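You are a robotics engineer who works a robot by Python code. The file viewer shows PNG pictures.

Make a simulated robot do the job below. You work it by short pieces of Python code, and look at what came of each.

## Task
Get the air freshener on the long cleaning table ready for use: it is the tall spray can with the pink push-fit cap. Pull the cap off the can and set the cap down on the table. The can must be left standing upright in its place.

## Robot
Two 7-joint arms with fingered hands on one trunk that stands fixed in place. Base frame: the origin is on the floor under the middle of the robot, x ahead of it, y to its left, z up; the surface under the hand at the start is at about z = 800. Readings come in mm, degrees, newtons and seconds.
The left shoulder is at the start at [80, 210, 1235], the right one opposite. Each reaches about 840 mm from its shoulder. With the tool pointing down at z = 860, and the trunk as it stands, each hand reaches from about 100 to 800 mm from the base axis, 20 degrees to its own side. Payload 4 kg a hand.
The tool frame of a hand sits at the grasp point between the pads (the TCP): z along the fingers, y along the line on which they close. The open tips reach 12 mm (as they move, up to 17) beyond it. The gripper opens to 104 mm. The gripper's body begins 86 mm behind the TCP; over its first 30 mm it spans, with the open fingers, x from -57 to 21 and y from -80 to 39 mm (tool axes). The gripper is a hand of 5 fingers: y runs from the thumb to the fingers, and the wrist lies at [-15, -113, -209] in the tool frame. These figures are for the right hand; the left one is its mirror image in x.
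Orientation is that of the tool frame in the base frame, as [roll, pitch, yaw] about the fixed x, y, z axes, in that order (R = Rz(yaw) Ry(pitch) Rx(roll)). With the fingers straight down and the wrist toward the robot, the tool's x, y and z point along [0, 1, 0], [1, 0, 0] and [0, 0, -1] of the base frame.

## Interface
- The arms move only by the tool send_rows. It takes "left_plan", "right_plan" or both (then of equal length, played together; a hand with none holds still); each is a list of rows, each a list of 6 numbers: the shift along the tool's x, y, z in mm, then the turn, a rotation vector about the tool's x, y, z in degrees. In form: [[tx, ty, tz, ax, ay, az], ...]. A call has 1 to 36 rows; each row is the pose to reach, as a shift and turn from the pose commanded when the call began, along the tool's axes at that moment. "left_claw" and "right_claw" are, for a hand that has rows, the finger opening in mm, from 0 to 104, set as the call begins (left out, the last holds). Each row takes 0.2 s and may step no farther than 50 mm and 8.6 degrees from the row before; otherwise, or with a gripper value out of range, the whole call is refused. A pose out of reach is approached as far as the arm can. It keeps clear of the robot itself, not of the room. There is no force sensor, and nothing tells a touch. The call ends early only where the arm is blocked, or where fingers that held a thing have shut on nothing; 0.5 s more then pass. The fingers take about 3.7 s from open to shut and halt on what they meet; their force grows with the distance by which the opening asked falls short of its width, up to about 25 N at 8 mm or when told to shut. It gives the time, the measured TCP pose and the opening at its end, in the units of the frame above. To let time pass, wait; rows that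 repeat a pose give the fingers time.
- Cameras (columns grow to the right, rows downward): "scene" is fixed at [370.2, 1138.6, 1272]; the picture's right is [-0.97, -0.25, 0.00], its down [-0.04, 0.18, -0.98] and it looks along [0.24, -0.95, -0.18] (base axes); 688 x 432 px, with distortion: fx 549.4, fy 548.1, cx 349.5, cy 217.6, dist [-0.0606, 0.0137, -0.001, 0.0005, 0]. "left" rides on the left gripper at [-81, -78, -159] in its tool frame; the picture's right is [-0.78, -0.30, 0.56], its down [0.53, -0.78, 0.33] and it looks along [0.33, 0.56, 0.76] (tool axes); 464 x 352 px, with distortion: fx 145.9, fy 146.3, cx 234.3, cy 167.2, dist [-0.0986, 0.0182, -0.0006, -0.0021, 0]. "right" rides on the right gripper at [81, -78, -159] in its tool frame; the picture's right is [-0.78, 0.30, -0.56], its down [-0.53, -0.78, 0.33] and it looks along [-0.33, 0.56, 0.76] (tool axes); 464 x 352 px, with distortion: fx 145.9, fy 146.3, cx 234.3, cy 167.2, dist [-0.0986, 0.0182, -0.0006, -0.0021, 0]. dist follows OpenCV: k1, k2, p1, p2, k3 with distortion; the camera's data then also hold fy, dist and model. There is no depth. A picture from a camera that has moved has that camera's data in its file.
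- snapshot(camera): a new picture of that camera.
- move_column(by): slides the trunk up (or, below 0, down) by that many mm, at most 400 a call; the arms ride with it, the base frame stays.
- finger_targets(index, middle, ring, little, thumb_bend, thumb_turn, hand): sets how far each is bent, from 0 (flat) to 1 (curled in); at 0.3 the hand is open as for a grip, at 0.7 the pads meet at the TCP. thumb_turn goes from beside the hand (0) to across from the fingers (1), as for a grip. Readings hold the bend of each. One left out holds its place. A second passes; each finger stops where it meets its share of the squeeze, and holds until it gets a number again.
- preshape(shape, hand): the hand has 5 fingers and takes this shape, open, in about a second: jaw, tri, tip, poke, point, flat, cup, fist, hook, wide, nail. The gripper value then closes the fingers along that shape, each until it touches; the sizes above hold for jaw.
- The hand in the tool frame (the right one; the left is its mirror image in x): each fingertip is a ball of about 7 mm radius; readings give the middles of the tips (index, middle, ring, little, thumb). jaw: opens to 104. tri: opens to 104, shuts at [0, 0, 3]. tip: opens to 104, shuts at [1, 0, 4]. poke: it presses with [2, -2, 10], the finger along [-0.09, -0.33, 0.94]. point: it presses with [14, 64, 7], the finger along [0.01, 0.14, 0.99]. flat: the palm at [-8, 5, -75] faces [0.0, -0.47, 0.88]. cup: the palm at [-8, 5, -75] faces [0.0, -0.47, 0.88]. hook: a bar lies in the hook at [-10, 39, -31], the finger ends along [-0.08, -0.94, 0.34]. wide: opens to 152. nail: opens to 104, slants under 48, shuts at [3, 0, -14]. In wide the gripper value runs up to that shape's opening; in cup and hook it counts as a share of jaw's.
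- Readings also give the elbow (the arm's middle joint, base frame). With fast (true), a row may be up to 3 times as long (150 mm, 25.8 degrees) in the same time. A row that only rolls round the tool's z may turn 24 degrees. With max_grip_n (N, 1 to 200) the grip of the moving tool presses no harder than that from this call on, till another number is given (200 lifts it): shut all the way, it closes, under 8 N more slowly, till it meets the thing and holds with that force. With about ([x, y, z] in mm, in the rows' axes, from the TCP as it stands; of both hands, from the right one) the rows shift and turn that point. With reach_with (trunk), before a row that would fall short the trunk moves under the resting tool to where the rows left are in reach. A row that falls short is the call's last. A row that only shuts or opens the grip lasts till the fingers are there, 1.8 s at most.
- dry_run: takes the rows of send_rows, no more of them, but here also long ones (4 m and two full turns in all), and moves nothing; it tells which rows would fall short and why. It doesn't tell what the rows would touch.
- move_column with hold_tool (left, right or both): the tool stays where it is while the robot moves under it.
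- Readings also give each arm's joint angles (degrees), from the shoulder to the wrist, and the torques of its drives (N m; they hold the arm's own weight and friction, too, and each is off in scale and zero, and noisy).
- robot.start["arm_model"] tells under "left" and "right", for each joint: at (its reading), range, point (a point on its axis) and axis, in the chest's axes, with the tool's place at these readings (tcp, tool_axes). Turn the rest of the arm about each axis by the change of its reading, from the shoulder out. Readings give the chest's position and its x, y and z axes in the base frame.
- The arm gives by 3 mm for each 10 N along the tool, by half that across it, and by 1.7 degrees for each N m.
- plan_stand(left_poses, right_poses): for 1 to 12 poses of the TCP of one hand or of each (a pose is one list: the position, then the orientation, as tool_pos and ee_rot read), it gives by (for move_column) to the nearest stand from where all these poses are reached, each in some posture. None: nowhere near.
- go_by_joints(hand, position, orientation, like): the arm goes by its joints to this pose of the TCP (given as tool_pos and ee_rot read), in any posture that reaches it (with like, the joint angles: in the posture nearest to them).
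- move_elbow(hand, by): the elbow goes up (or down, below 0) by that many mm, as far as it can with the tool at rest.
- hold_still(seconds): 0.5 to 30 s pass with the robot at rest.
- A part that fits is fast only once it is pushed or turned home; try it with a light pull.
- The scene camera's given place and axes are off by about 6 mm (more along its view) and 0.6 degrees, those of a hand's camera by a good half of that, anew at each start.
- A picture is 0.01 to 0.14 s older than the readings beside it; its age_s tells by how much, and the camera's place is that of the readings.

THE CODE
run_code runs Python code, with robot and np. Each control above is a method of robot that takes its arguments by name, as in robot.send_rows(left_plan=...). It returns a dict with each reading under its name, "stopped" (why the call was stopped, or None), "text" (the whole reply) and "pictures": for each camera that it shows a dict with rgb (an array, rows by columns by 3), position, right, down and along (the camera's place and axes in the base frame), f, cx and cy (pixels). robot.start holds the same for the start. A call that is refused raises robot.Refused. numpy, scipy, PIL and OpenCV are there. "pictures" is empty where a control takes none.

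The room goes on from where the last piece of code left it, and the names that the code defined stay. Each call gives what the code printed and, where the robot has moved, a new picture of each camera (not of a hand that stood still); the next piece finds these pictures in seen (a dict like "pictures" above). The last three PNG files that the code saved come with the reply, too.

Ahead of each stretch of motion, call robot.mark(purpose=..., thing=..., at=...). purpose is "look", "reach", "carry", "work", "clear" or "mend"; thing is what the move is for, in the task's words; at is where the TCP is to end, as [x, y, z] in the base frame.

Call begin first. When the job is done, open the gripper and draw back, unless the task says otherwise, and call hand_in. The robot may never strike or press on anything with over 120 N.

Request:
begin()

```text
The code runs in /workdir/runs/start0.
time_s: 0.0
left_tool_pos: [501.1, 316.2, 1155.2]
left_ee_rot: [-179.9, 0.0, 90.0]
left_finger_gap: 103.7
left_shape: jaw
left_bend: [0.3, 0.3, 0.3, 0.3, 0.3, 0.97]
left_fingertips: [[-6.5, 58.0, 2.8], [11.1, 59.3, 3.7], [27.7, 60.7, -0.1], [43.6, 56.4, -18.9], [0.2, -59.0, 2.8]]
left_joint angles: [44.0, 66.6, -27.5, 100.6, 44.3, -115.5, 13.0]
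left_joint torques: [-0.33, 11.29, 2.81, 1.36, -0.21, 0.89, 0.11]
left_elbow: [267.3, 403.3, 1099.2]
right_tool_pos: [567.9, -164.5, 1144.6]
right_ee_rot: [-179.9, 0.0, 90.0]
right_finger_gap: 103.7
right_shape: jaw
right_bend: [0.3, 0.3, 0.3, 0.3, 0.3, 0.97]
right_fingertips: [[5.8, 57.7, 3.0], [-11.3, 59.1, 4.4], [-27.9, 59.4, -0.2], [-42.6, 57.0, -18.8], [-0.2, -58.5, 1.9]]
right_joint angles: [10.4, 64.7, -19.9, 91.2, 16.7, -114.8, 17.0]
right_joint torques: [-0.17, 13.29, 1.82, 3.33, -0.21, 0.73, -0.01]
right_elbow: [338.4, -266.9, 1091.3]
trunk travel left (down, up): [-610.0, 230.0]
chest position: [3.9, 0.8, 1234.1]
chest axes: [[1.0, -0.0002, -0.003], [0.0002, 1.0, -0.0006], [0.003, 0.0006, 1.0]]
at 0 s; pictures: scene, right, left
```

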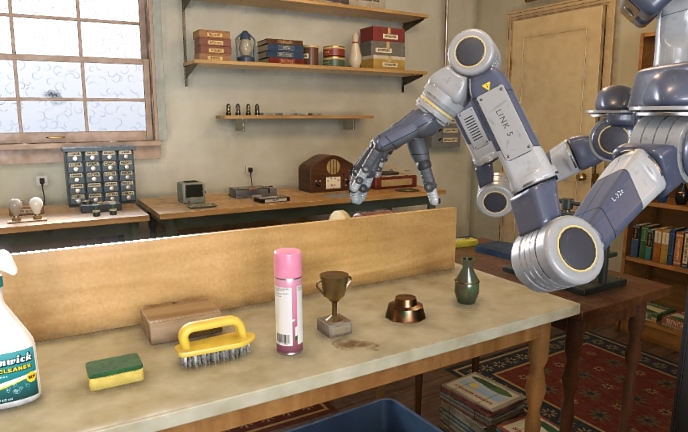

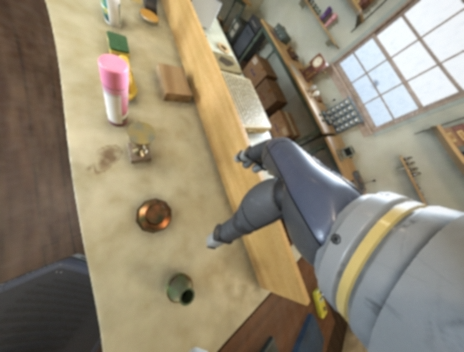

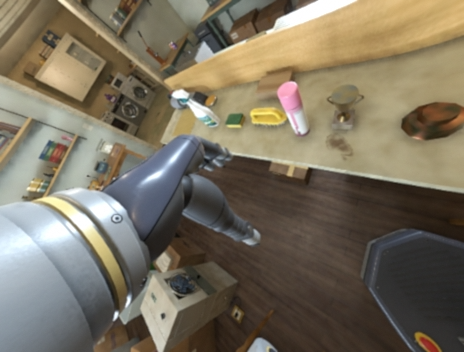

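```python
import cv2, json
from PIL import Image
S=robot.start
print(S.keys())
for c,p in S['pictures'].items():
    print(c,{k:(v if k!='rgb' else v.shape) for k,v in p.items()})
print(S['arm_model'])
def save(p,name,scale=3,box=None):
    im=p['rgb'] if isinstance(p,dict) else p
    im=np.asarray(im).astype(np.uint8)
    if box: im=im[box[1]:box[3],box[0]:box[2]]
    im=cv2.resize(im,None,fx=scale,fy=scale,interpolation=cv2.INTER_CUBIC)
    Image.fromarray(im).save(name)
save(S['pictures']['scene'],'s.png',2.5)
save(S['pictures']['left'],'l.png',3)
save(S['pictures']['right'],'r.png',3)
```

```text
dict_keys(['stopped', 'text', 'time_s', 'left_tool_pos', 'left_ee_rot', 'left_finger_gap', 'left_shape', 'left_bend', 'left_fingertips', 'left_joint angles', 'left_joint torques', 'left_elbow', 'right_tool_pos', 'right_ee_rot', 'right_finger_gap', 'right_shape', 'right_bend', 'right_fingertips', 'right_joint angles', 'right_joint torques', 'right_elbow', 'trunk travel left (down, up)', 'chest position', 'chest axes', 'pictures', 'arm_model'])
scene {'position': array([ 370.2, 1138.6, 1272. ]), 'right': array([-0.9689, -0.2476,  0.    ]), 'down': array([-0.0449,  0.1758, -0.9834]), 'along': array([ 0.2435, -0.9528, -0.1814]), 'f': 549.4, 'cx': 349.5, 'cy': 217.6, 'fy': 548.1, 'dist': array([-0.0606,  0.0137, -0.001 ,  0.0005,  0.    ]), 'model': 'radial', 'age_s': 0.047, 'rgb': (432, 688, 3)}
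right {'position': array([ 490.1,  -84.7, 1305.1]), 'right': array([ 0.2973, -0.7751,  0.5574]), 'down': array([-0.7764, -0.5361, -0.3313]), 'along': array([ 0.5556, -0.3343, -0.7612]), 'f': 145.9, 'cx': 234.3, 'cy': 167.2, 'fy': 146.3, 'dist': array([-0.0986,  0.0182, -0.0006, -0.0021,  0.    ]), 'model': 'radial', 'age_s': 0.025, 'rgb': (352, 464, 3)}
left {'position': array([ 423.5,  234. , 1314.4]), 'right': array([-0.2973, -0.7762, -0.556 ]), 'down': array([-0.7773,  0.5349, -0.3311]), 'along': array([ 0.5544,  0.3337, -0.7623]), 'f': 145.9, 'cx': 234.3, 'cy': 167.2, 'fy': 146.3, 'dist': array([-0.0986,  0.0182, -0.0006, -0.0021,  0.    ]), 'model': 'radial', 'age_s': 0.024, 'rgb': (352, 464, 3)}
{'left': {'at': [44.04, 66.57, -27.47, 100.63, 44.28, -115.48, 12.98], 'range': [[-107.0, 107.0], [-66.0, 124.0], [-147.0, 147.0], [2.0, 147.0], [-164.0, 164.0], [-115.0, 115.0], [-172.0, 172.0]], 'point': [[76.1, 209.2, 70.4], [76.3, 209.3, 0.4], [135.8, 266.7, -35.1], [263.1, 402.5, -134.4], [290.2, 370.7, -45.7], [380.0, 329.3, 132.7], [422.4, 329.3, 77.0]], 'axis': [[-0.003, -0.0006, 1.0], [0.6952, -0.7188, 0.0017], [-0.6607, -0.6381, 0.3953], [0.4862, -0.765, -0.4223], [-0.4401, 0.2031, -0.8747], [-0.1789, -0.9744, -0.1362], [-0.605, -0.0002, 0.7963]], 'slides': [False, False, False, False, False, False, False], 'tcp': [494.3, 314.4, -76.1], 'tool_axes': [[0.0, 1.0, 0.0003], [1.0, 0.0, 0.004], [0.004, 0.0003, -1.0]]}, 'right': {'at': [10.38, 64.65, -19.9, 91.23, 16.74, -114.85, 17.05], 'range': [[-107.0, 107.0], [-66.0, 124.0], [-147.0, 147.0], [2.0, 147.0], [-164.0, 164.0], [-115.0, 115.0], [-172.0, 172.0]], 'point': [[76.1, -210.8, 70.2], [76.3, -210.7, 0.2], [156.4, -225.3, -38.1], [334.3, -264.7, -144.5], [358.1, -236.1, -53.8], [447.0, -182.0, 121.7], [489.4, -182.0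, 66.0]], 'axis': [[0.003, 0.0006, -1.0], [-0.1802, -0.9836, -0.0011], [0.8902, -0.1626, -0.4256], [-0.027, -0.9513, 0.307], [0.4356, 0.2653, 0.8602], [0.2334, -0.9562, 0.1767], [0.6058, 0.0008, -0.7956]], 'slides': [False, False, False, False, False, False, False], 'tcp': [561.5, -166.8, -86.9], 'tool_axes': [[-0.0001, 1.0, 0.001], [1.0, 0.0001, 0.005], [0.005, 0.001, -1.0]]}}
at 0 s; pictures: s.png, l.png, r.png
```

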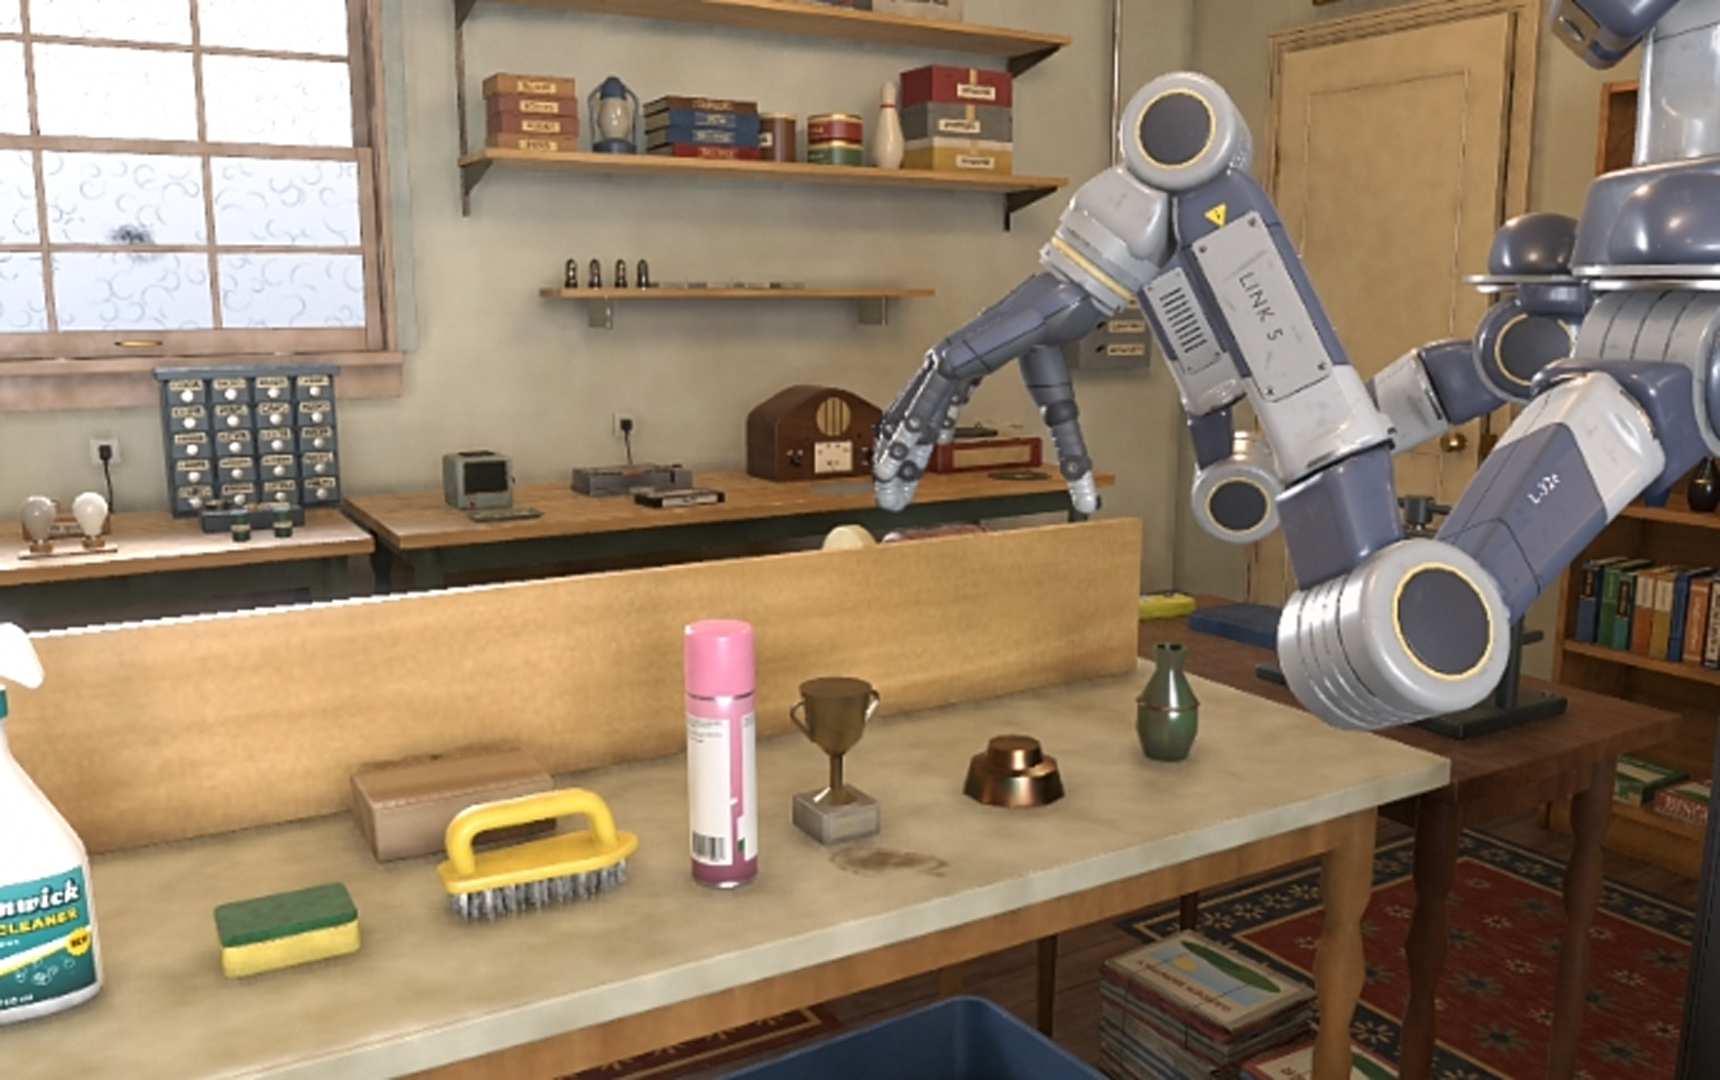

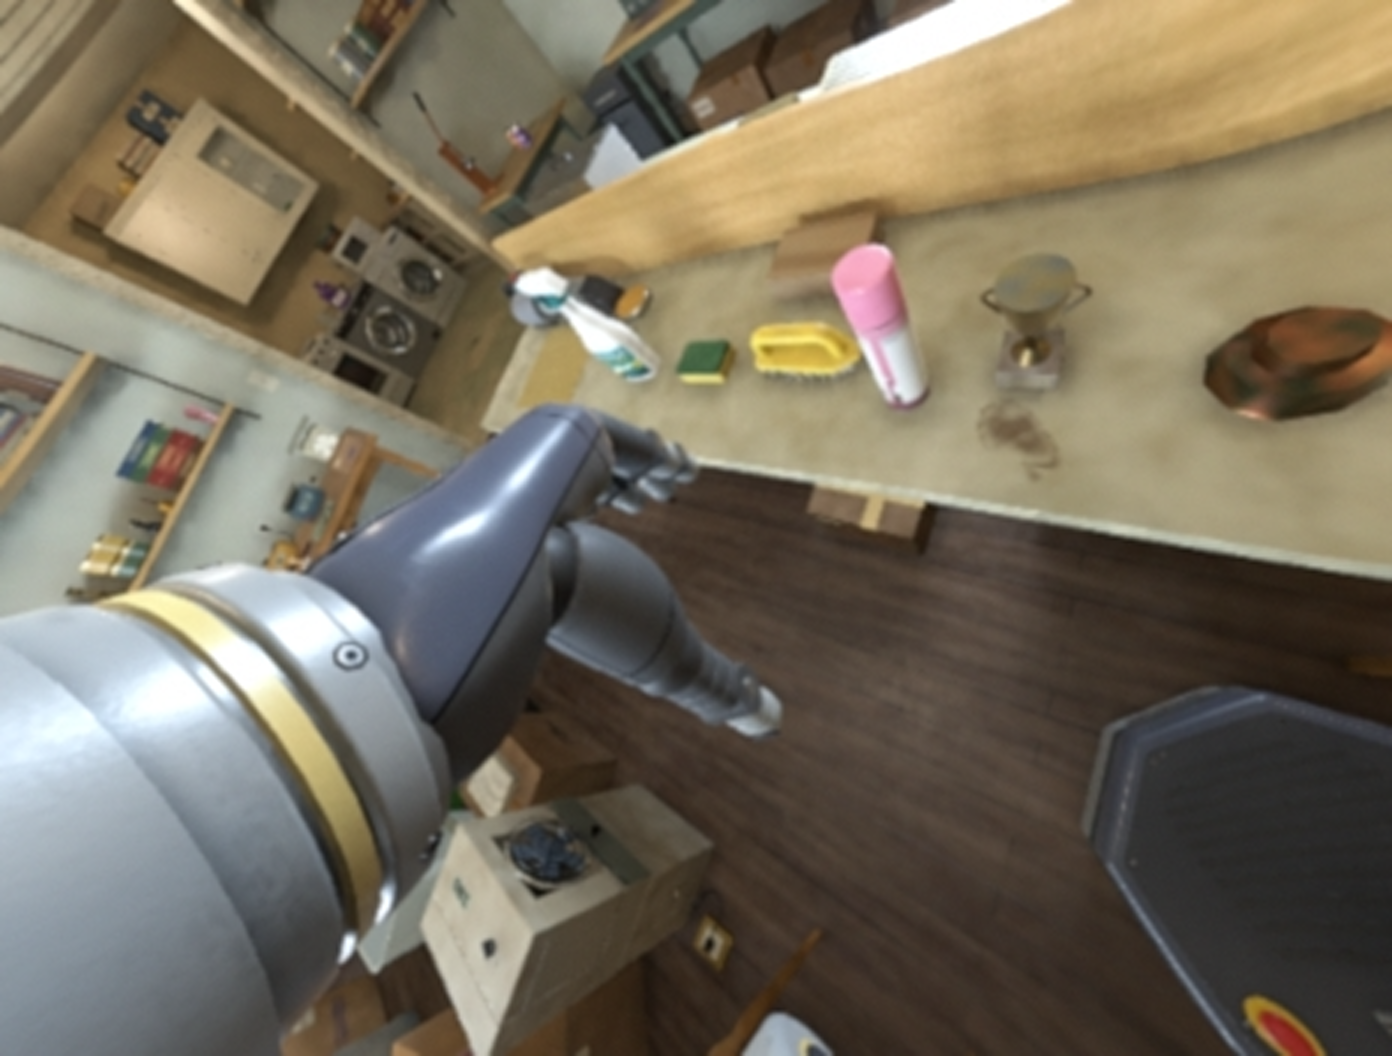

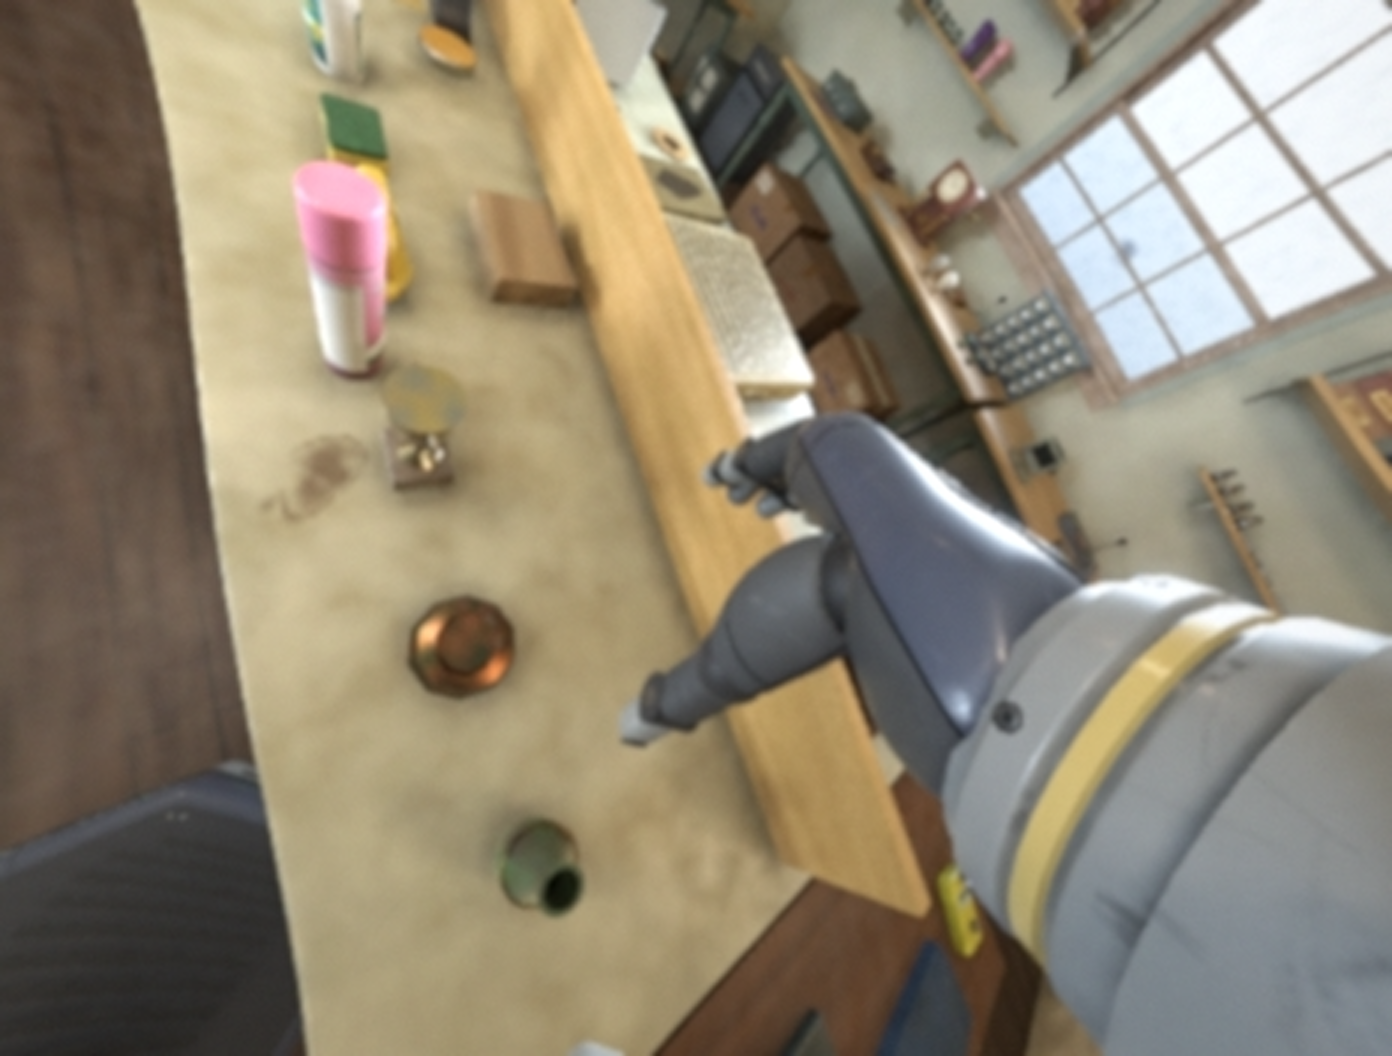

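```python
from scipy.spatial.transform import Rotation as Rot
def K(p): return np.array([[p['f'],0,p['cx']],[0,p['fy'],p['cy']],[0,0,1.]])
def Rc(p):
    M=np.array([p['right'],p['down'],p['along']]).T
    u,s,vt=np.linalg.svd(M); return u@vt
def ray(p,uv):
    n=cv2.undistortPointsIter(np.array([[uv]],float),K(p),np.array(p['dist'],float),None,None,(3,100,1e-9))[0,0]
    d=Rc(p)@np.array([n[0],n[1],1]); return np.array(p['position'],float),d/np.linalg.norm(d)
def proj(p,X):
    X=np.atleast_2d(np.array(X,float)); c=(X-p['position'])@Rc(p)
    return cv2.projectPoints(c.reshape(-1,1,3),np.zeros(3),np.zeros(3),K(p),np.array(p['dist'],float))[0].reshape(-1,2)
def tri(obs):
    A=np.zeros((3,3));b=np.zeros(3)
    rs=[ray(p,uv) for p,uv in obs]
    for o,d in rs:
        M=np.eye(3)-np.outer(d,d);A+=M;b+=M@o
    X=np.linalg.solve(A,b)
    return X,[round(float(np.linalg.norm(np.cross(X-o,d))),1) for o,d in rs]
def onz(p,uv,z):
    o,d=ray(p,uv); return o+d*(z-o[2])/d[2]
P0=S['pictures']
def grid(p,name,box,scale=8,step=10):
    im=np.asarray(p['rgb']).astype(np.uint8)[box[1]:box[3],box[0]:box[2]]
    im=cv2.resize(im,None,fx=scale,fy=scale,interpolation=cv2.INTER_CUBIC).copy()
    for x in range((box[0]//step+1)*step,box[2],step):
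        X=int((x-box[0]+.5)*scale); cv2.line(im,(X,0),(X,12),(255,255,0),1); cv2.putText(im,str(x),(X-12,24),0,.4,(255,255,0),1)
    for y in range((box[1]//step+1)*step,box[3],step):
        Y=int((y-box[1]+.5)*scale); cv2.line(im,(0,Y),(12,Y),(255,255,0),1); cv2.putText(im,str(y),(14,Y+4),0,.4,(255,255,0),1)
    Image.fromarray(im).save(name)
grid(P0['scene'],'s.png',(230,235,370,370))
grid(P0['left'],'l.png',(250,65,380,165))
grid(P0['right'],'r.png',(75,40,175,175))
```

```text
at 0 s; pictures: s.png, l.png, r.png
```

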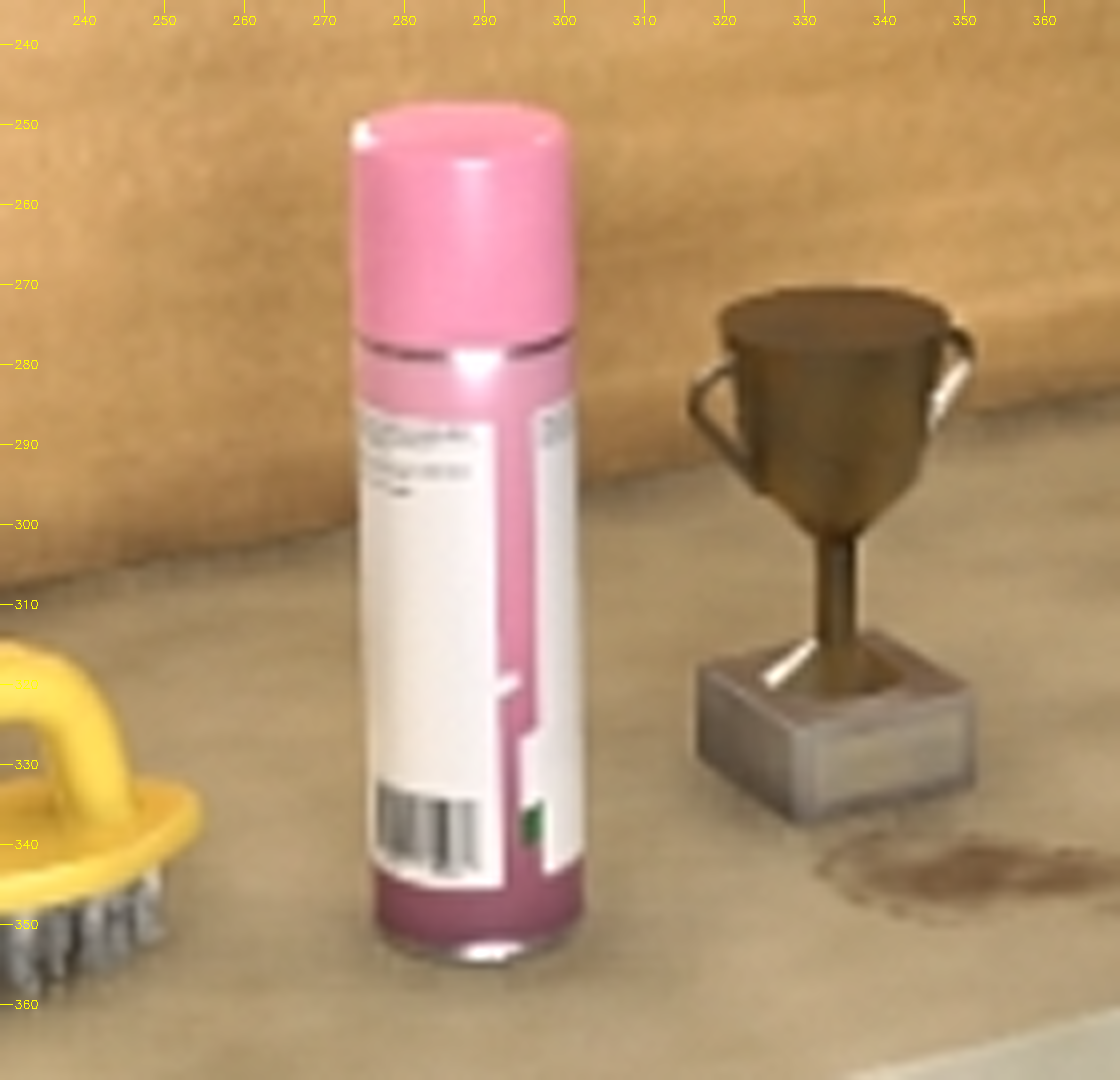

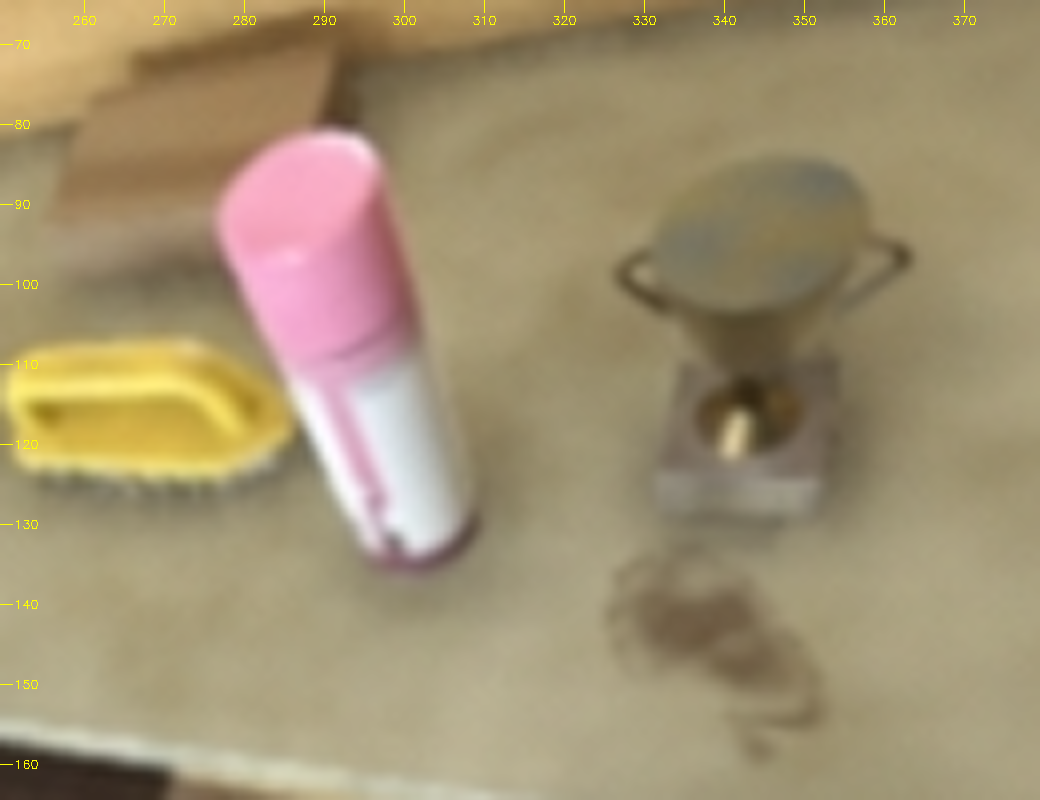

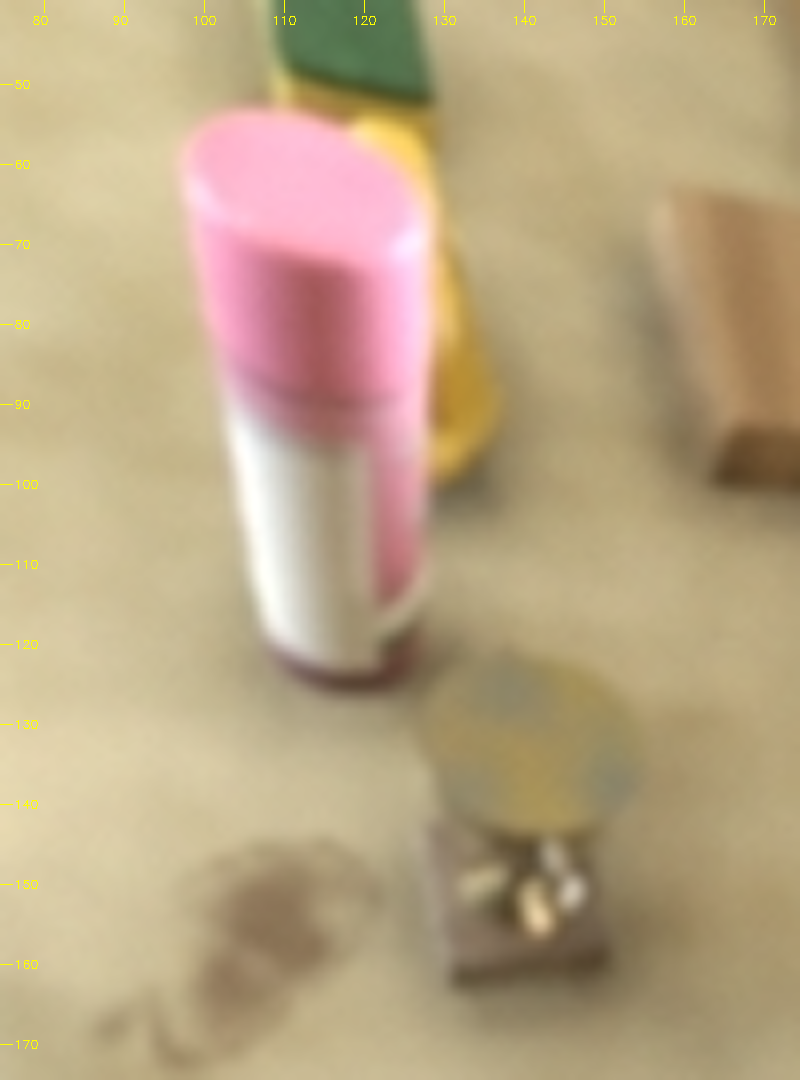

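```python
s,l,r=P0['scene'],P0['left'],P0['right']
print('cap top',tri([(s,(287,250.5)),(l,(286.8,88.8)),(r,(112.5,62.5))]))
print('cap top l r',tri([(l,(286.8,88.8)),(r,(112.5,62.5))]))
print('trophy top',tri([(s,(333.7,274.3)),(l,(344.5,93.7)),(r,(141,132.8))]))
print('stain',tri([(s,(350,343.5)),(l,(337,142.5)),(r,(108,154.5))]))
print('copper top',tri([(s,(405.5,297)),(l,(439,112)),(r,(155.5,214.5))]))
print('vase top',tri([(s,(468,258)),(r,(187,296))]))
for z in (790,800,810):
    print(z,'can foot',onz(s,(289.3,350.3),z),onz(l,(302,130),z),onz(r,(117.3,118),z))
    print('  edge',onz(l,(250,156),z),onz(l,(460,191),z),onz(r,(67,140),z),onz(r,(100,340),z),onz(s,(578,305),z),onz(s,(200,416),z))
    print('  back',onz(l,(330,65),z),onz(r,(215,170),z),onz(s,(370,283),z))
```

```text
cap top (array([ 750.6531572 ,  143.02692676, 1014.82668296]), [4.9, 7.5, 5.4])
cap top l r (array([ 740.6391987 ,  139.92316824, 1026.34863251]), [2.7, 2.7])
trophy top (array([687.78852206,  22.62589135, 934.45657083]), [4.3, 6.6, 5.5])
stain (array([635.52117386,  85.2994846 , 804.40595139]), [4.1, 6.6, 5.8])
copper top (array([ 546.34182325, -117.99291625,  847.02536053]), [6.3, 4.8, 6.9])
vase top (array([ 406.92946172, -259.28245466,  916.20241281]), [6.5, 6.5])
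790 can foot [758.87229656 127.33988699 790.        ] [766.25033817 134.95484818 790.        ] [756.82236222 156.22745464 790.        ]
  edge [806.45128156 371.51167129 790.        ] [386.70098207 -41.7680563  790.        ] [612.79883254 197.57601867 790.        ] [ 257.35838649 -155.96203029  790.        ] [ 127.46225151 -318.28653106  790.        ] [809.472414   409.87219677 790.        ]
  back [ 962.10823185 -132.89103952  790.        ] [ 797.04784045 -232.82220569  790.        ] [ 695.82798504 -378.8250902   790.        ]
800 can foot [750.80855596 148.32038726 800.        ] [759.71429054 136.84358105 800.        ] [751.64429268 151.55015985 800.        ]
  edge [799.14862554 368.88940448 800.        ] [387.40271772 -36.50932144 800.        ] [610.41679347 192.09599501 800.        ] [ 261.87676377 -154.57857018  800.        ] [ 132.49830438 -288.06066942  800.        ] [800.35887844 424.99103086 800.        ]
  back [ 951.83728921 -125.89464288  800.        ] [ 791.0888453  -229.94660472  800.        ] [ 689.07221772 -347.34324185  800.        ]
810 can foot [742.74481537 169.30088753 810.        ] [753.1782429  138.73231392 810.        ] [746.46622313 146.87286506 810.        ]
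  edge [791.84596953 366.26713767 810.        ] [388.10445338 -31.25058657 810.        ] [608.03475439 186.61597135 810.        ] [ 266.39514104 -153.19511007  810.        ] [ 137.53435726 -257.83480778  810.        ] [791.24534288 440.10986495 810.        ]
  back [ 941.56634657 -118.89824625  810.        ] [ 785.12985014 -227.07100376  810.        ] [ 682.31645039 -315.86139351  810.        ]
at 0 s; pictures: none, as the robot has not moved
```

```python
def Rof(rpy): return Rot.from_euler('xyz',rpy,degrees=True).as_matrix()
def tips(st,h): return np.array(st[h+'_tool_pos'])+np.array(st[h+'_fingertips'])@Rof(st[h+'_ee_rot']).T
def circ(c,rad,z,n=48):
    a=np.linspace(0,2*np.pi,n); return np.c_[c[0]+rad*np.cos(a),c[1]+rad*np.sin(a),np.full(n,z)]
def overlay(p,name,box,scale,pts=(),curves=()):
    im=np.asarray(p['rgb']).astype(np.uint8)[box[1]:box[3],box[0]:box[2]]
    im=cv2.resize(im,None,fx=scale,fy=scale,interpolation=cv2.INTER_CUBIC).copy()
    f=lambda X:((proj(p,X)-np.array(box[:2])+.5)*scale-.5)
    for c in curves: cv2.polylines(im,[np.round(f(c)).astype(np.int32)],False,(0,255,0),1)
    if len(pts):
        for q in f(pts): cv2.circle(im,tuple(int(v) for v in np.round(q)),3,(255,0,0),-1)
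    Image.fromarray(im).save(name)
C=np.array([751,144.])
cv=[circ(C,27,z) for z in (802,964,1014)]
overlay(s,'s.png',(160,170,460,380),5,tips(S,'left'),cv)
overlay(l,'l.png',(180,60,330,260),6,tips(S,'left'),cv)
overlay(r,'r.png',(80,40,280,260),5,tips(S,'right'),cv)
print('brush near end',tri([(s,(254,335.5)),(l,(286,116)),(r,(132,98))]))
print('brush handle near',tri([(s,(236,318)),(l,(274,110))]))
print('brush far end',tri([(s,(176,349)),(l,(251,118))]))
print('trophy handle',tri([(s,(316,285)),(l,(327,99))]),tri([(s,(351,278)),(l,(363,97))]))
print('board corner top',tri([(s,(456,207.5)),(r,(309,305))]),'bottom',tri([(s,(455,268)),(r,(262,287))]))
```

```text
brush near end (array([829.3402549 , 155.41731876, 831.90321937]), [6.3, 6.0, 1.3])
brush handle near (array([855.07349681, 179.87928037, 875.02534261]), [4.5, 4.5])
brush far end (array([937.4760672 , 274.18538482, 839.25274527]), [5.4, 5.4])
trophy handle (array([726.45678249,  44.52323993, 911.55890761]), [1.6, 1.6]) (array([662.66324392, -18.24759565, 913.10711788]), [0.3, 0.3])
board corner top (array([ 460.66733304, -621.25608899,  988.25797563]), [8.3, 8.3]) bottom (array([ 458.64067173, -615.62085175,  788.12240032]), [5.8, 5.8])
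at 0 s; pictures: s.png, l.png, r.png
```

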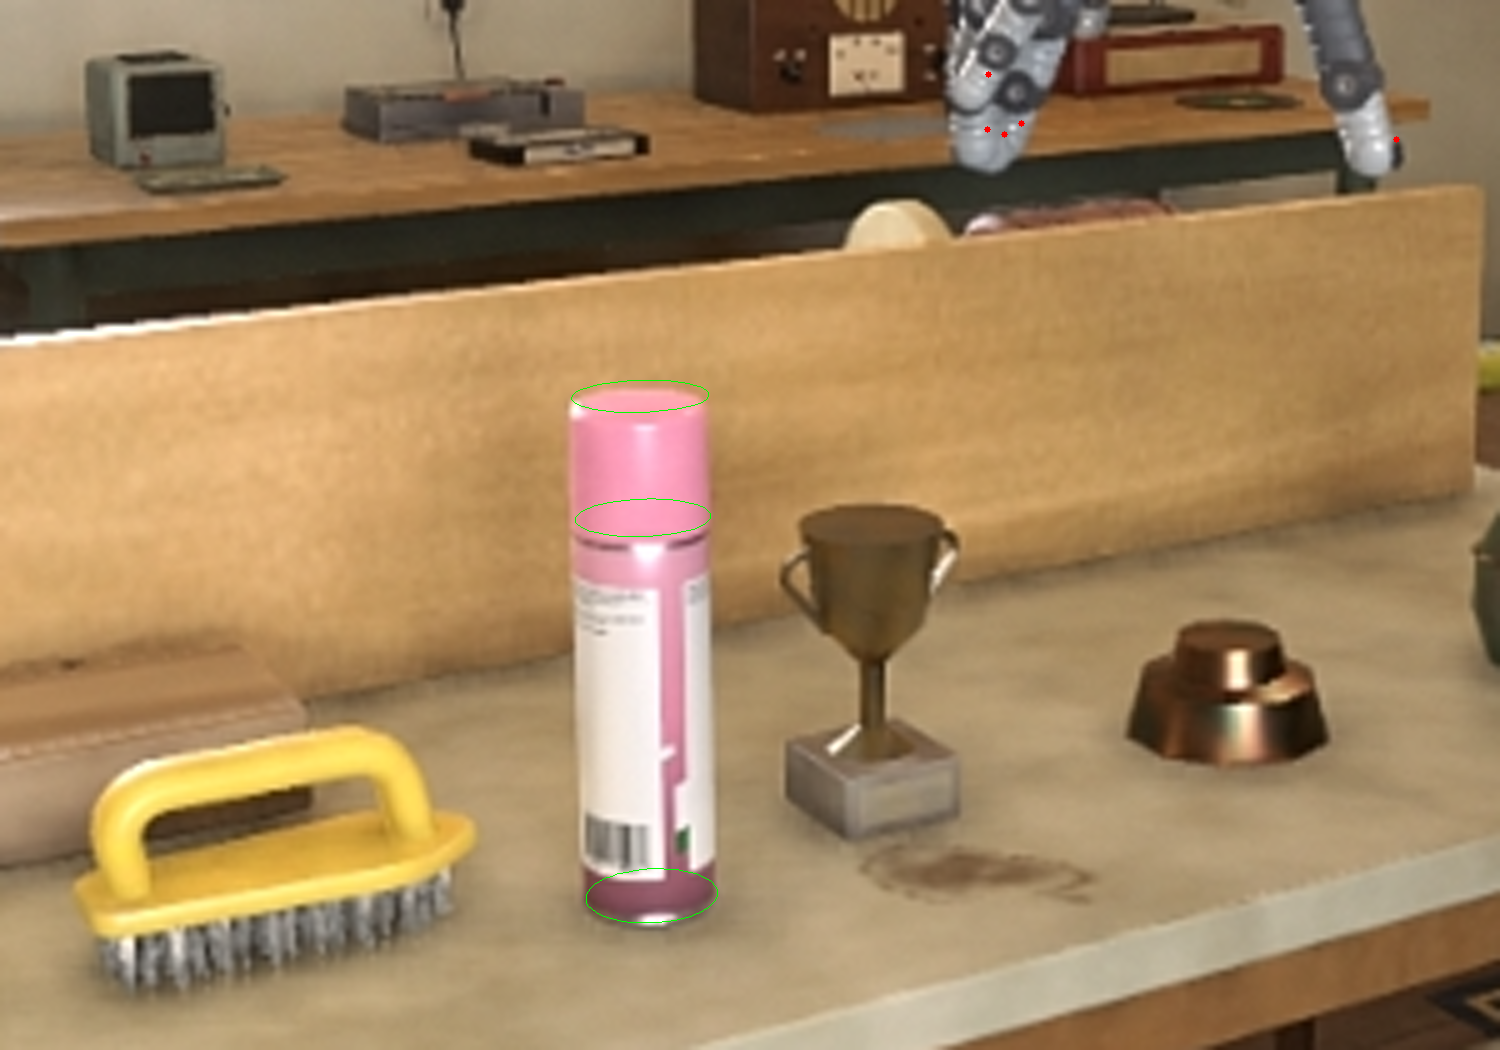

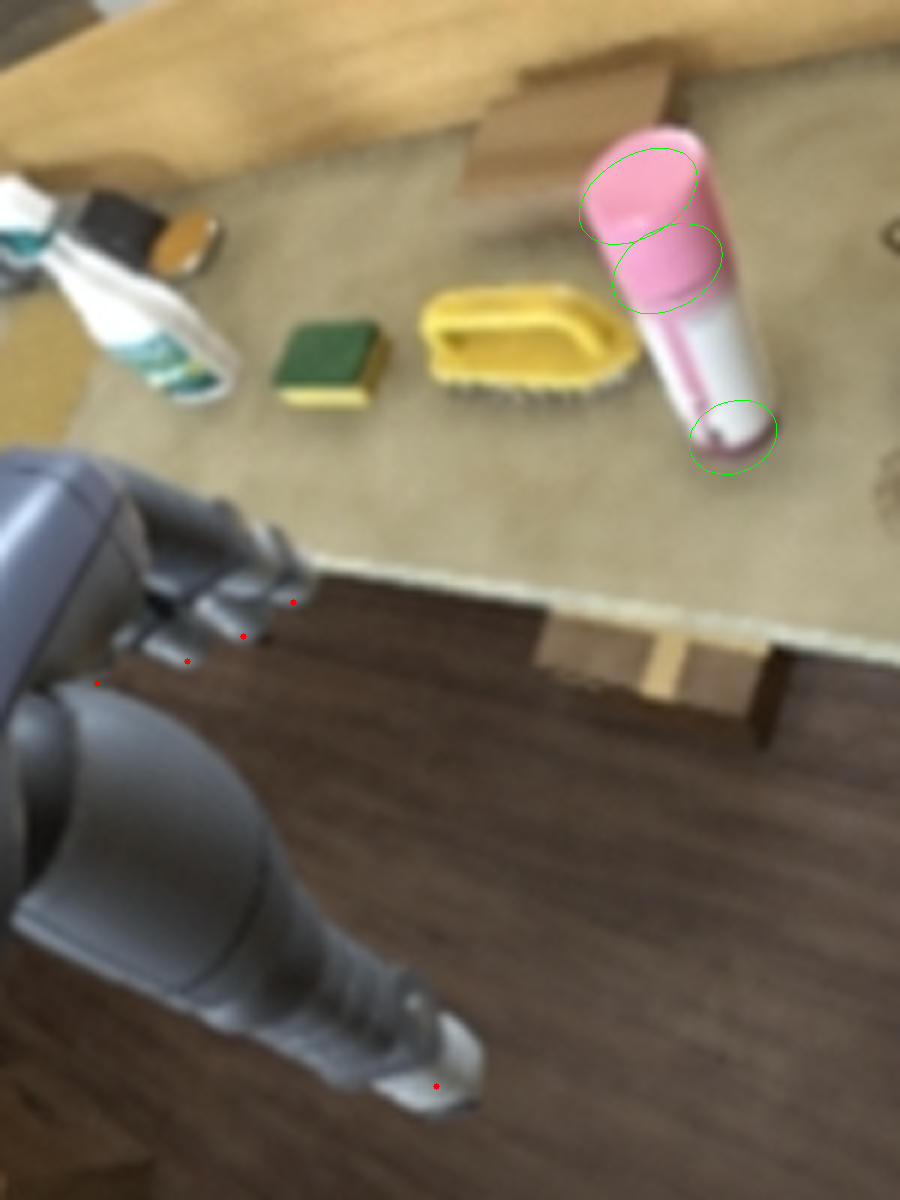

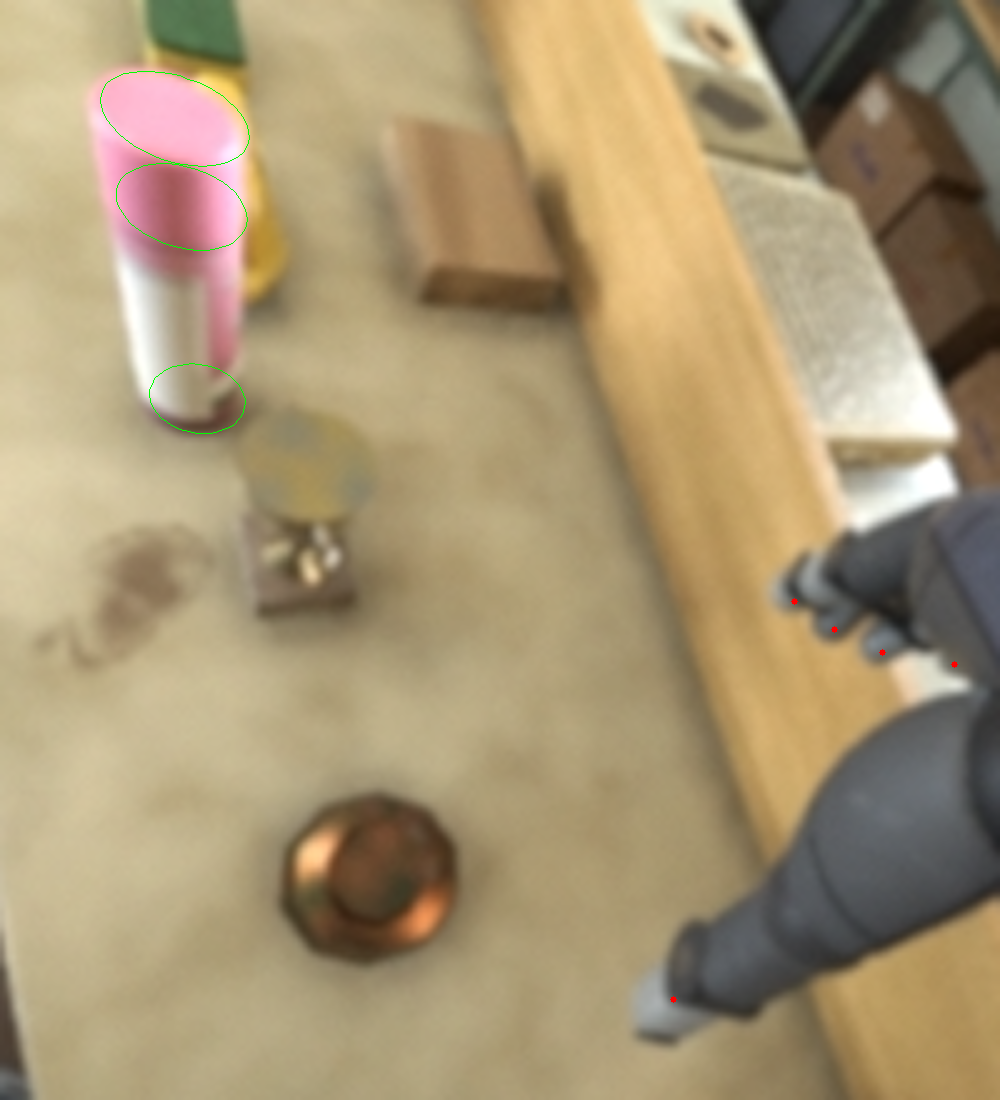

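```python
from scipy.optimize import least_squares
from scipy.spatial.transform import Slerp
AM=S['arm_model']
def fk(h,q,chest=np.array([3.9,.8,1234.1])):
    m=AM[h]; R=np.eye(3); t=np.zeros(3); pts=[]
    for i in range(7):
        a=np.array(m['axis'][i]);a/=np.linalg.norm(a);p=np.array(m['point'][i])
        pts.append(R@p+t+chest)
        Ri=Rot.from_rotvec(a*np.radians(q[i]-m['at'][i])).as_matrix()
        t=R@(p-Ri@p)+t; R=R@Ri
    return R@np.array(m['tcp'])+t+chest, R@np.array(m['tool_axes']).T, np.array(pts)
def ik(h,p,R,q0,chest=np.array([3.9,.8,1234.1]),w=.01):
    rg=np.array(AM[h]['range'])
    def f(q):
        a,B,_=fk(h,q,chest); return np.r_[a-p,200*Rot.from_matrix(B.T@R).as_rotvec(),w*(q-q0)]
    o=least_squares(f,np.clip(q0,rg[:,0]+.1,rg[:,1]-.1),bounds=(rg[:,0],rg[:,1]))
    return o.x,np.linalg.norm(o.fun[:6])
def side(h,az,al):
    az,al=np.radians([az,al]); d=np.array([np.cos(az),np.sin(az),0]);U=np.array([0,0,1.])
    z=d*np.cos(al)-U*np.sin(al); x=d*np.sin(al)+U*np.cos(al)
    if h=='left': x=-x
    return np.c_[x,np.cross(z,x),z]
def rpy(R): return Rot.from_matrix(R).as_euler('xyz',degrees=True)
np.set_printoptions(precision=1,suppress=True,linewidth=160)
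for dz in (0,-100,-150,-200):
    ch=np.array([3.9,.8,1234.1+dz])
    for az in (-30,-45):
      for al in (0,10):
        q,e=ik('left',np.array([748,144,905]),side('left',az,al),np.array(S['left_joint angles']),ch)
        print('L',dz,az,al,q,round(e,1),fk('left',q,ch)[2][[3,5]].ravel())
    for az in (55,70):
      for al in (35,50):
        q,e=ik('right',np.array([748,144,995]),side('right',az,al),np.array(S['right_joint angles']),ch)
        print('R',dz,az,al,q,round(e,1),fk('right',q,ch)[2][[3,5]].ravel())
print(robot.plan_stand(left_poses=[[748,144,905,*rpy(side('left',-40,0))]],right_poses=[[748,144,995,*rpy(side('right',65,45))],[748,144,1075,*rpy(side('right',65,45))],[540,30,835,*rpy(side('right',65,45))]]))
```

```text
L 0 -30 0 [ -0.3  33.  -18.5  38.1  56.7  27.4  47.4] 0.0 [228.6 215.7 973.1 510.  150.4 890. ]
L 0 -30 10 [-10.2  30.7   4.6  47.7  74.8  14.4   9.2] 0.0 [214.6 184.5 966.8 510.6 150.1 926.6]
L 0 -45 0 [ 18.   38.9 -51.2  35.9  42.   23.7  81.2] 0.0 [246.1 280.2 993.8 519.8 211.8 890. ]
L 0 -45 10 [ 19.4  36.3 -43.7  45.8  55.3   7.6  54.5] 0.0 [233.  278.3 984.7 520.2 211.3 926.6]
R 0 55 35 [-24.5  59.4 -18.   35.2 -18.3 -37.4 105.7] 0.0 [ 309.5 -112.5 1066.   551.8   61.7 1102.7]
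R 0 55 50 [-26.5  71.4 -26.8  21.5  -7.5 -47.8  97.6] 0.0 [ 333.9  -93.6 1122.6  571.3   89.5 1145.6]
R 0 70 35 [-22.2  59.6  -6.5  33.5   8.5 -30.5  64. ] 0.0 [ 311.9 -117.9 1066.3  579.8   13.7 1102.7]
R 0 70 50 [-22.9  69.5 -17.7  24.1   5.2 -41.4  68.9] 0.0 [ 335.6 -108.8 1112.1  591.4   45.7 1145.6]
L -100 -30 0 [-26.3  33.   32.9  60.5  65.5   5.1   7.3] 0.0 [210.3 134.3 874.2 510.1 150.4 890. ]
L -100 -30 10 [ -2.1  31.6  -9.8  65.9 -45.6 -23.9 134.9] 0.0 [221.3 208.6 869.  510.5 150.2 926.6]
L -100 -45 0 [ 17.3  33.9 -31.5  58.8  65.7   1.7  41.3] 0.0 [224.4 265.8 876.6 519.8 211.7 890. ]
L -100 -45 10 [ -2.1  32.4   3.8  64.3  29.2 -17.3  52.6] 0.0 [224.9 203.6 871.  520.2 211.4 926.6]
R -100 55 35 [-23.7  66.2 -17.5  42.3 -10.9 -49.8  97.2] 0.0 [ 327.4 -108.1  996.7  551.8   61.7 1102.7]
R -100 55 50 [-25.9  79.  -24.7  26.2  -3.9 -58.7  90.8] 0.0 [ 345.8  -90.1 1060.2  571.3   89.5 1145.6]
R -100 70 35 [-21.   66.3  -8.8  40.9   8.9 -44.2  66.7] 0.0 [ 330.7 -116.9  996.5  579.8   13.7 1102.7]
R -100 70 50 [-22.4  77.3 -17.3  28.5   7.3 -53.4  66.8] 0.0 [ 349.5 -105.6 1050.7  591.4   45.7 1145.6]
L -150 -30 0 [  6.1  33.3 -23.3  67.8 -56.8 -24.3 157.8] 0.0 [228.9 234.1 824.3 510.  150.5 890.1]
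L -150 -30 10 [ -1.8  34.2  -9.8  71.9 -33.9 -30.3 122.3] 0.0 [233.5 208.8 825.8 510.5 150.2 926.6]
L -150 -45 0 [ -1.6  32.9   3.   66.2  43.7 -13.   45.4] 0.0 [227.  205.1 822.2 519.8 211.8 890. ]
L -150 -45 10 [ -1.   34.9   1.8  70.3  19.1 -24.8  64.3] 0.0 [236.4 207.  827.6 520.2 211.4 926.6]
R -150 55 35 [-23.6  71.4 -17.6  42.6  -8.2 -54.7  94.6] 0.0 [ 337.9 -103.8  971.4  551.8   61.7 1102.7]
R -150 55 50 [-26.3  85.  -24.7  24.1  -1.8 -62.   88.4] 0.0 [ 350.4  -85.5 1040.8  571.3   89.5 1145.6]
R -150 70 35 [-20.8  71.4  -9.4  41.2   9.5 -49.5  67.3] 0.0 [ 341.6 -114.   970.9  579.8   13.7 1102.7]
R -150 70 50 [-22.6  83.3 -17.4  26.5   8.7 -57.3  65.9] 0.0 [ 355.7 -101.7 1031.2  591.4   45.7 1145.6]
L -200 -30 0 [-42.9  50.5  65.4  73.3  12.9 -13.6  32.9] 0.0 [234.2  43.1 837.5 510.1 150.4 890. ]
L -200 -30 10 [  0.9  38.5 -14.   76.1 -26.5 -37.9 116.9] 0.0 [252.4 217.7 788.1 510.5 150.2 926.6]
L -200 -45 0 [ -4.5  35.9   7.6  71.7  28.4 -20.7  58.7] 0.0 [240.4 195.2 780.5 519.8 211.8 890. ]
L -200 -45 10 [  1.3  38.8  -1.9  74.6  14.3 -32.2  71.9] 0.0 [253.2 214.9 788.6 520.2 211.4 926.6]
R -200 55 35 [-23.8  77.6 -17.8  40.8  -5.8 -58.6  92.7] 0.0 [ 347.2  -99.   951.9  551.8   61.7 1102.7]
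R -200 55 50 [-27.3  92.5 -25.5  18.4   0.8 -63.6  86.4] 0.0 [ 351.1  -79.5 1030.2  571.3   89.5 1145.6]
R -200 70 35 [-20.8  77.6  -9.9  39.3  10.4 -53.7  67.6] 0.0 [ 351.6 -110.6  951.4  579.8   13.7 1102.7]
R -200 70 50 [-23.2  90.7 -17.9  21.3  10.4 -59.5  64.8] 0.0 [ 358.5  -97.1 1020.   591.4   45.7 1145.6]
solution.py:74: UserWarning: Gimbal lock detected. Setting third angle to zero since it is not possible to uniquely determine all angles.
{'stopped': None, 'text': 'by: -100.0', 'by': -100.0, 'pictures': {}}
at 0 s; pictures: scene
```

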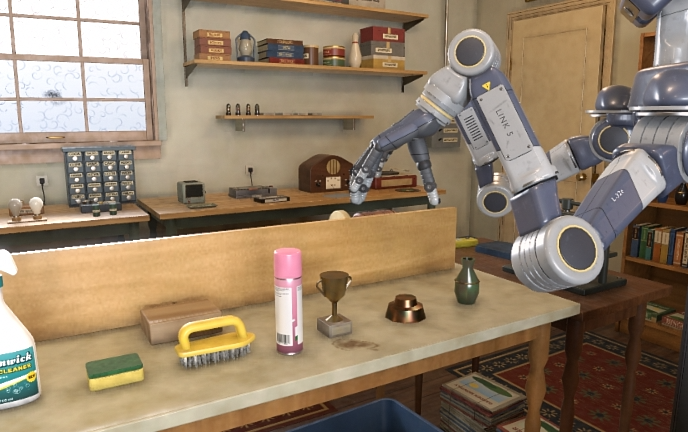

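```python
import warnings; warnings.filterwarnings('ignore')
cmd={h:(np.array(S[h+'_tool_pos'],float),Rof(S[h+'_ee_rot'])) for h in ('left','right')}
def rows(h,poses):
    p0,R0=cmd[h]
    return [[float(v) for v in np.r_[R0.T@(np.array(p)-p0),Rot.from_matrix(R0.T@R).as_rotvec(degrees=True)]] for p,R in poses]
RL=side('left',-40,5); RR=side('right',65,45)
GL=np.array([748,144,910.]); GR=np.array([748,144,997.])
preL=GL-RL[:,2]*95; preR=GR-RR[:,2]*95
print(preL,preR)
print(rows('left',[(preL,RL)]),rows('right',[(preR,RR)]))
print(robot.dry_run(left_plan=rows('left',[(preL,RL),(GL,RL)]))['text'])
print(robot.dry_run(right_plan=rows('right',[(preR,RR),(GR,RR),(GR+[0,0,70],RR),([555,5,1000],RR),([555,5,835],RR)]))['text'])
```

```text
[675.5 204.8 918.3] [ 719.6   83.1 1064.2]
[[-111.36754716696426, 174.8159437127299, 236.6154535994527, -36.97579686867561, -79.16837937547086, -40.20070117951706]] [[247.6186437047001, 151.8506940344334, 80.15994855415077, -9.907694456909601, 44.290693721244466, 23.655488473706125]]
every row is in reach
left fingertips at the last pose, as now bent (base frame): [[787.0, 185.0, 917.0], [787.0, 186.0, 900.0], [784.0, 190.0, 884.0], [766.0, 201.0, 870.0], [711.0, 96.0, 911.0]]
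every row is in reach
right fingertips at the last pose, as now bent (base frame): [[610.0, -15.0, 838.0], [606.0, -26.0, 826.0], [600.0, -39.0, 816.0], [588.0, -60.0, 819.0], [502.0, 30.0, 835.0]]
at 0 s; pictures: scene
```

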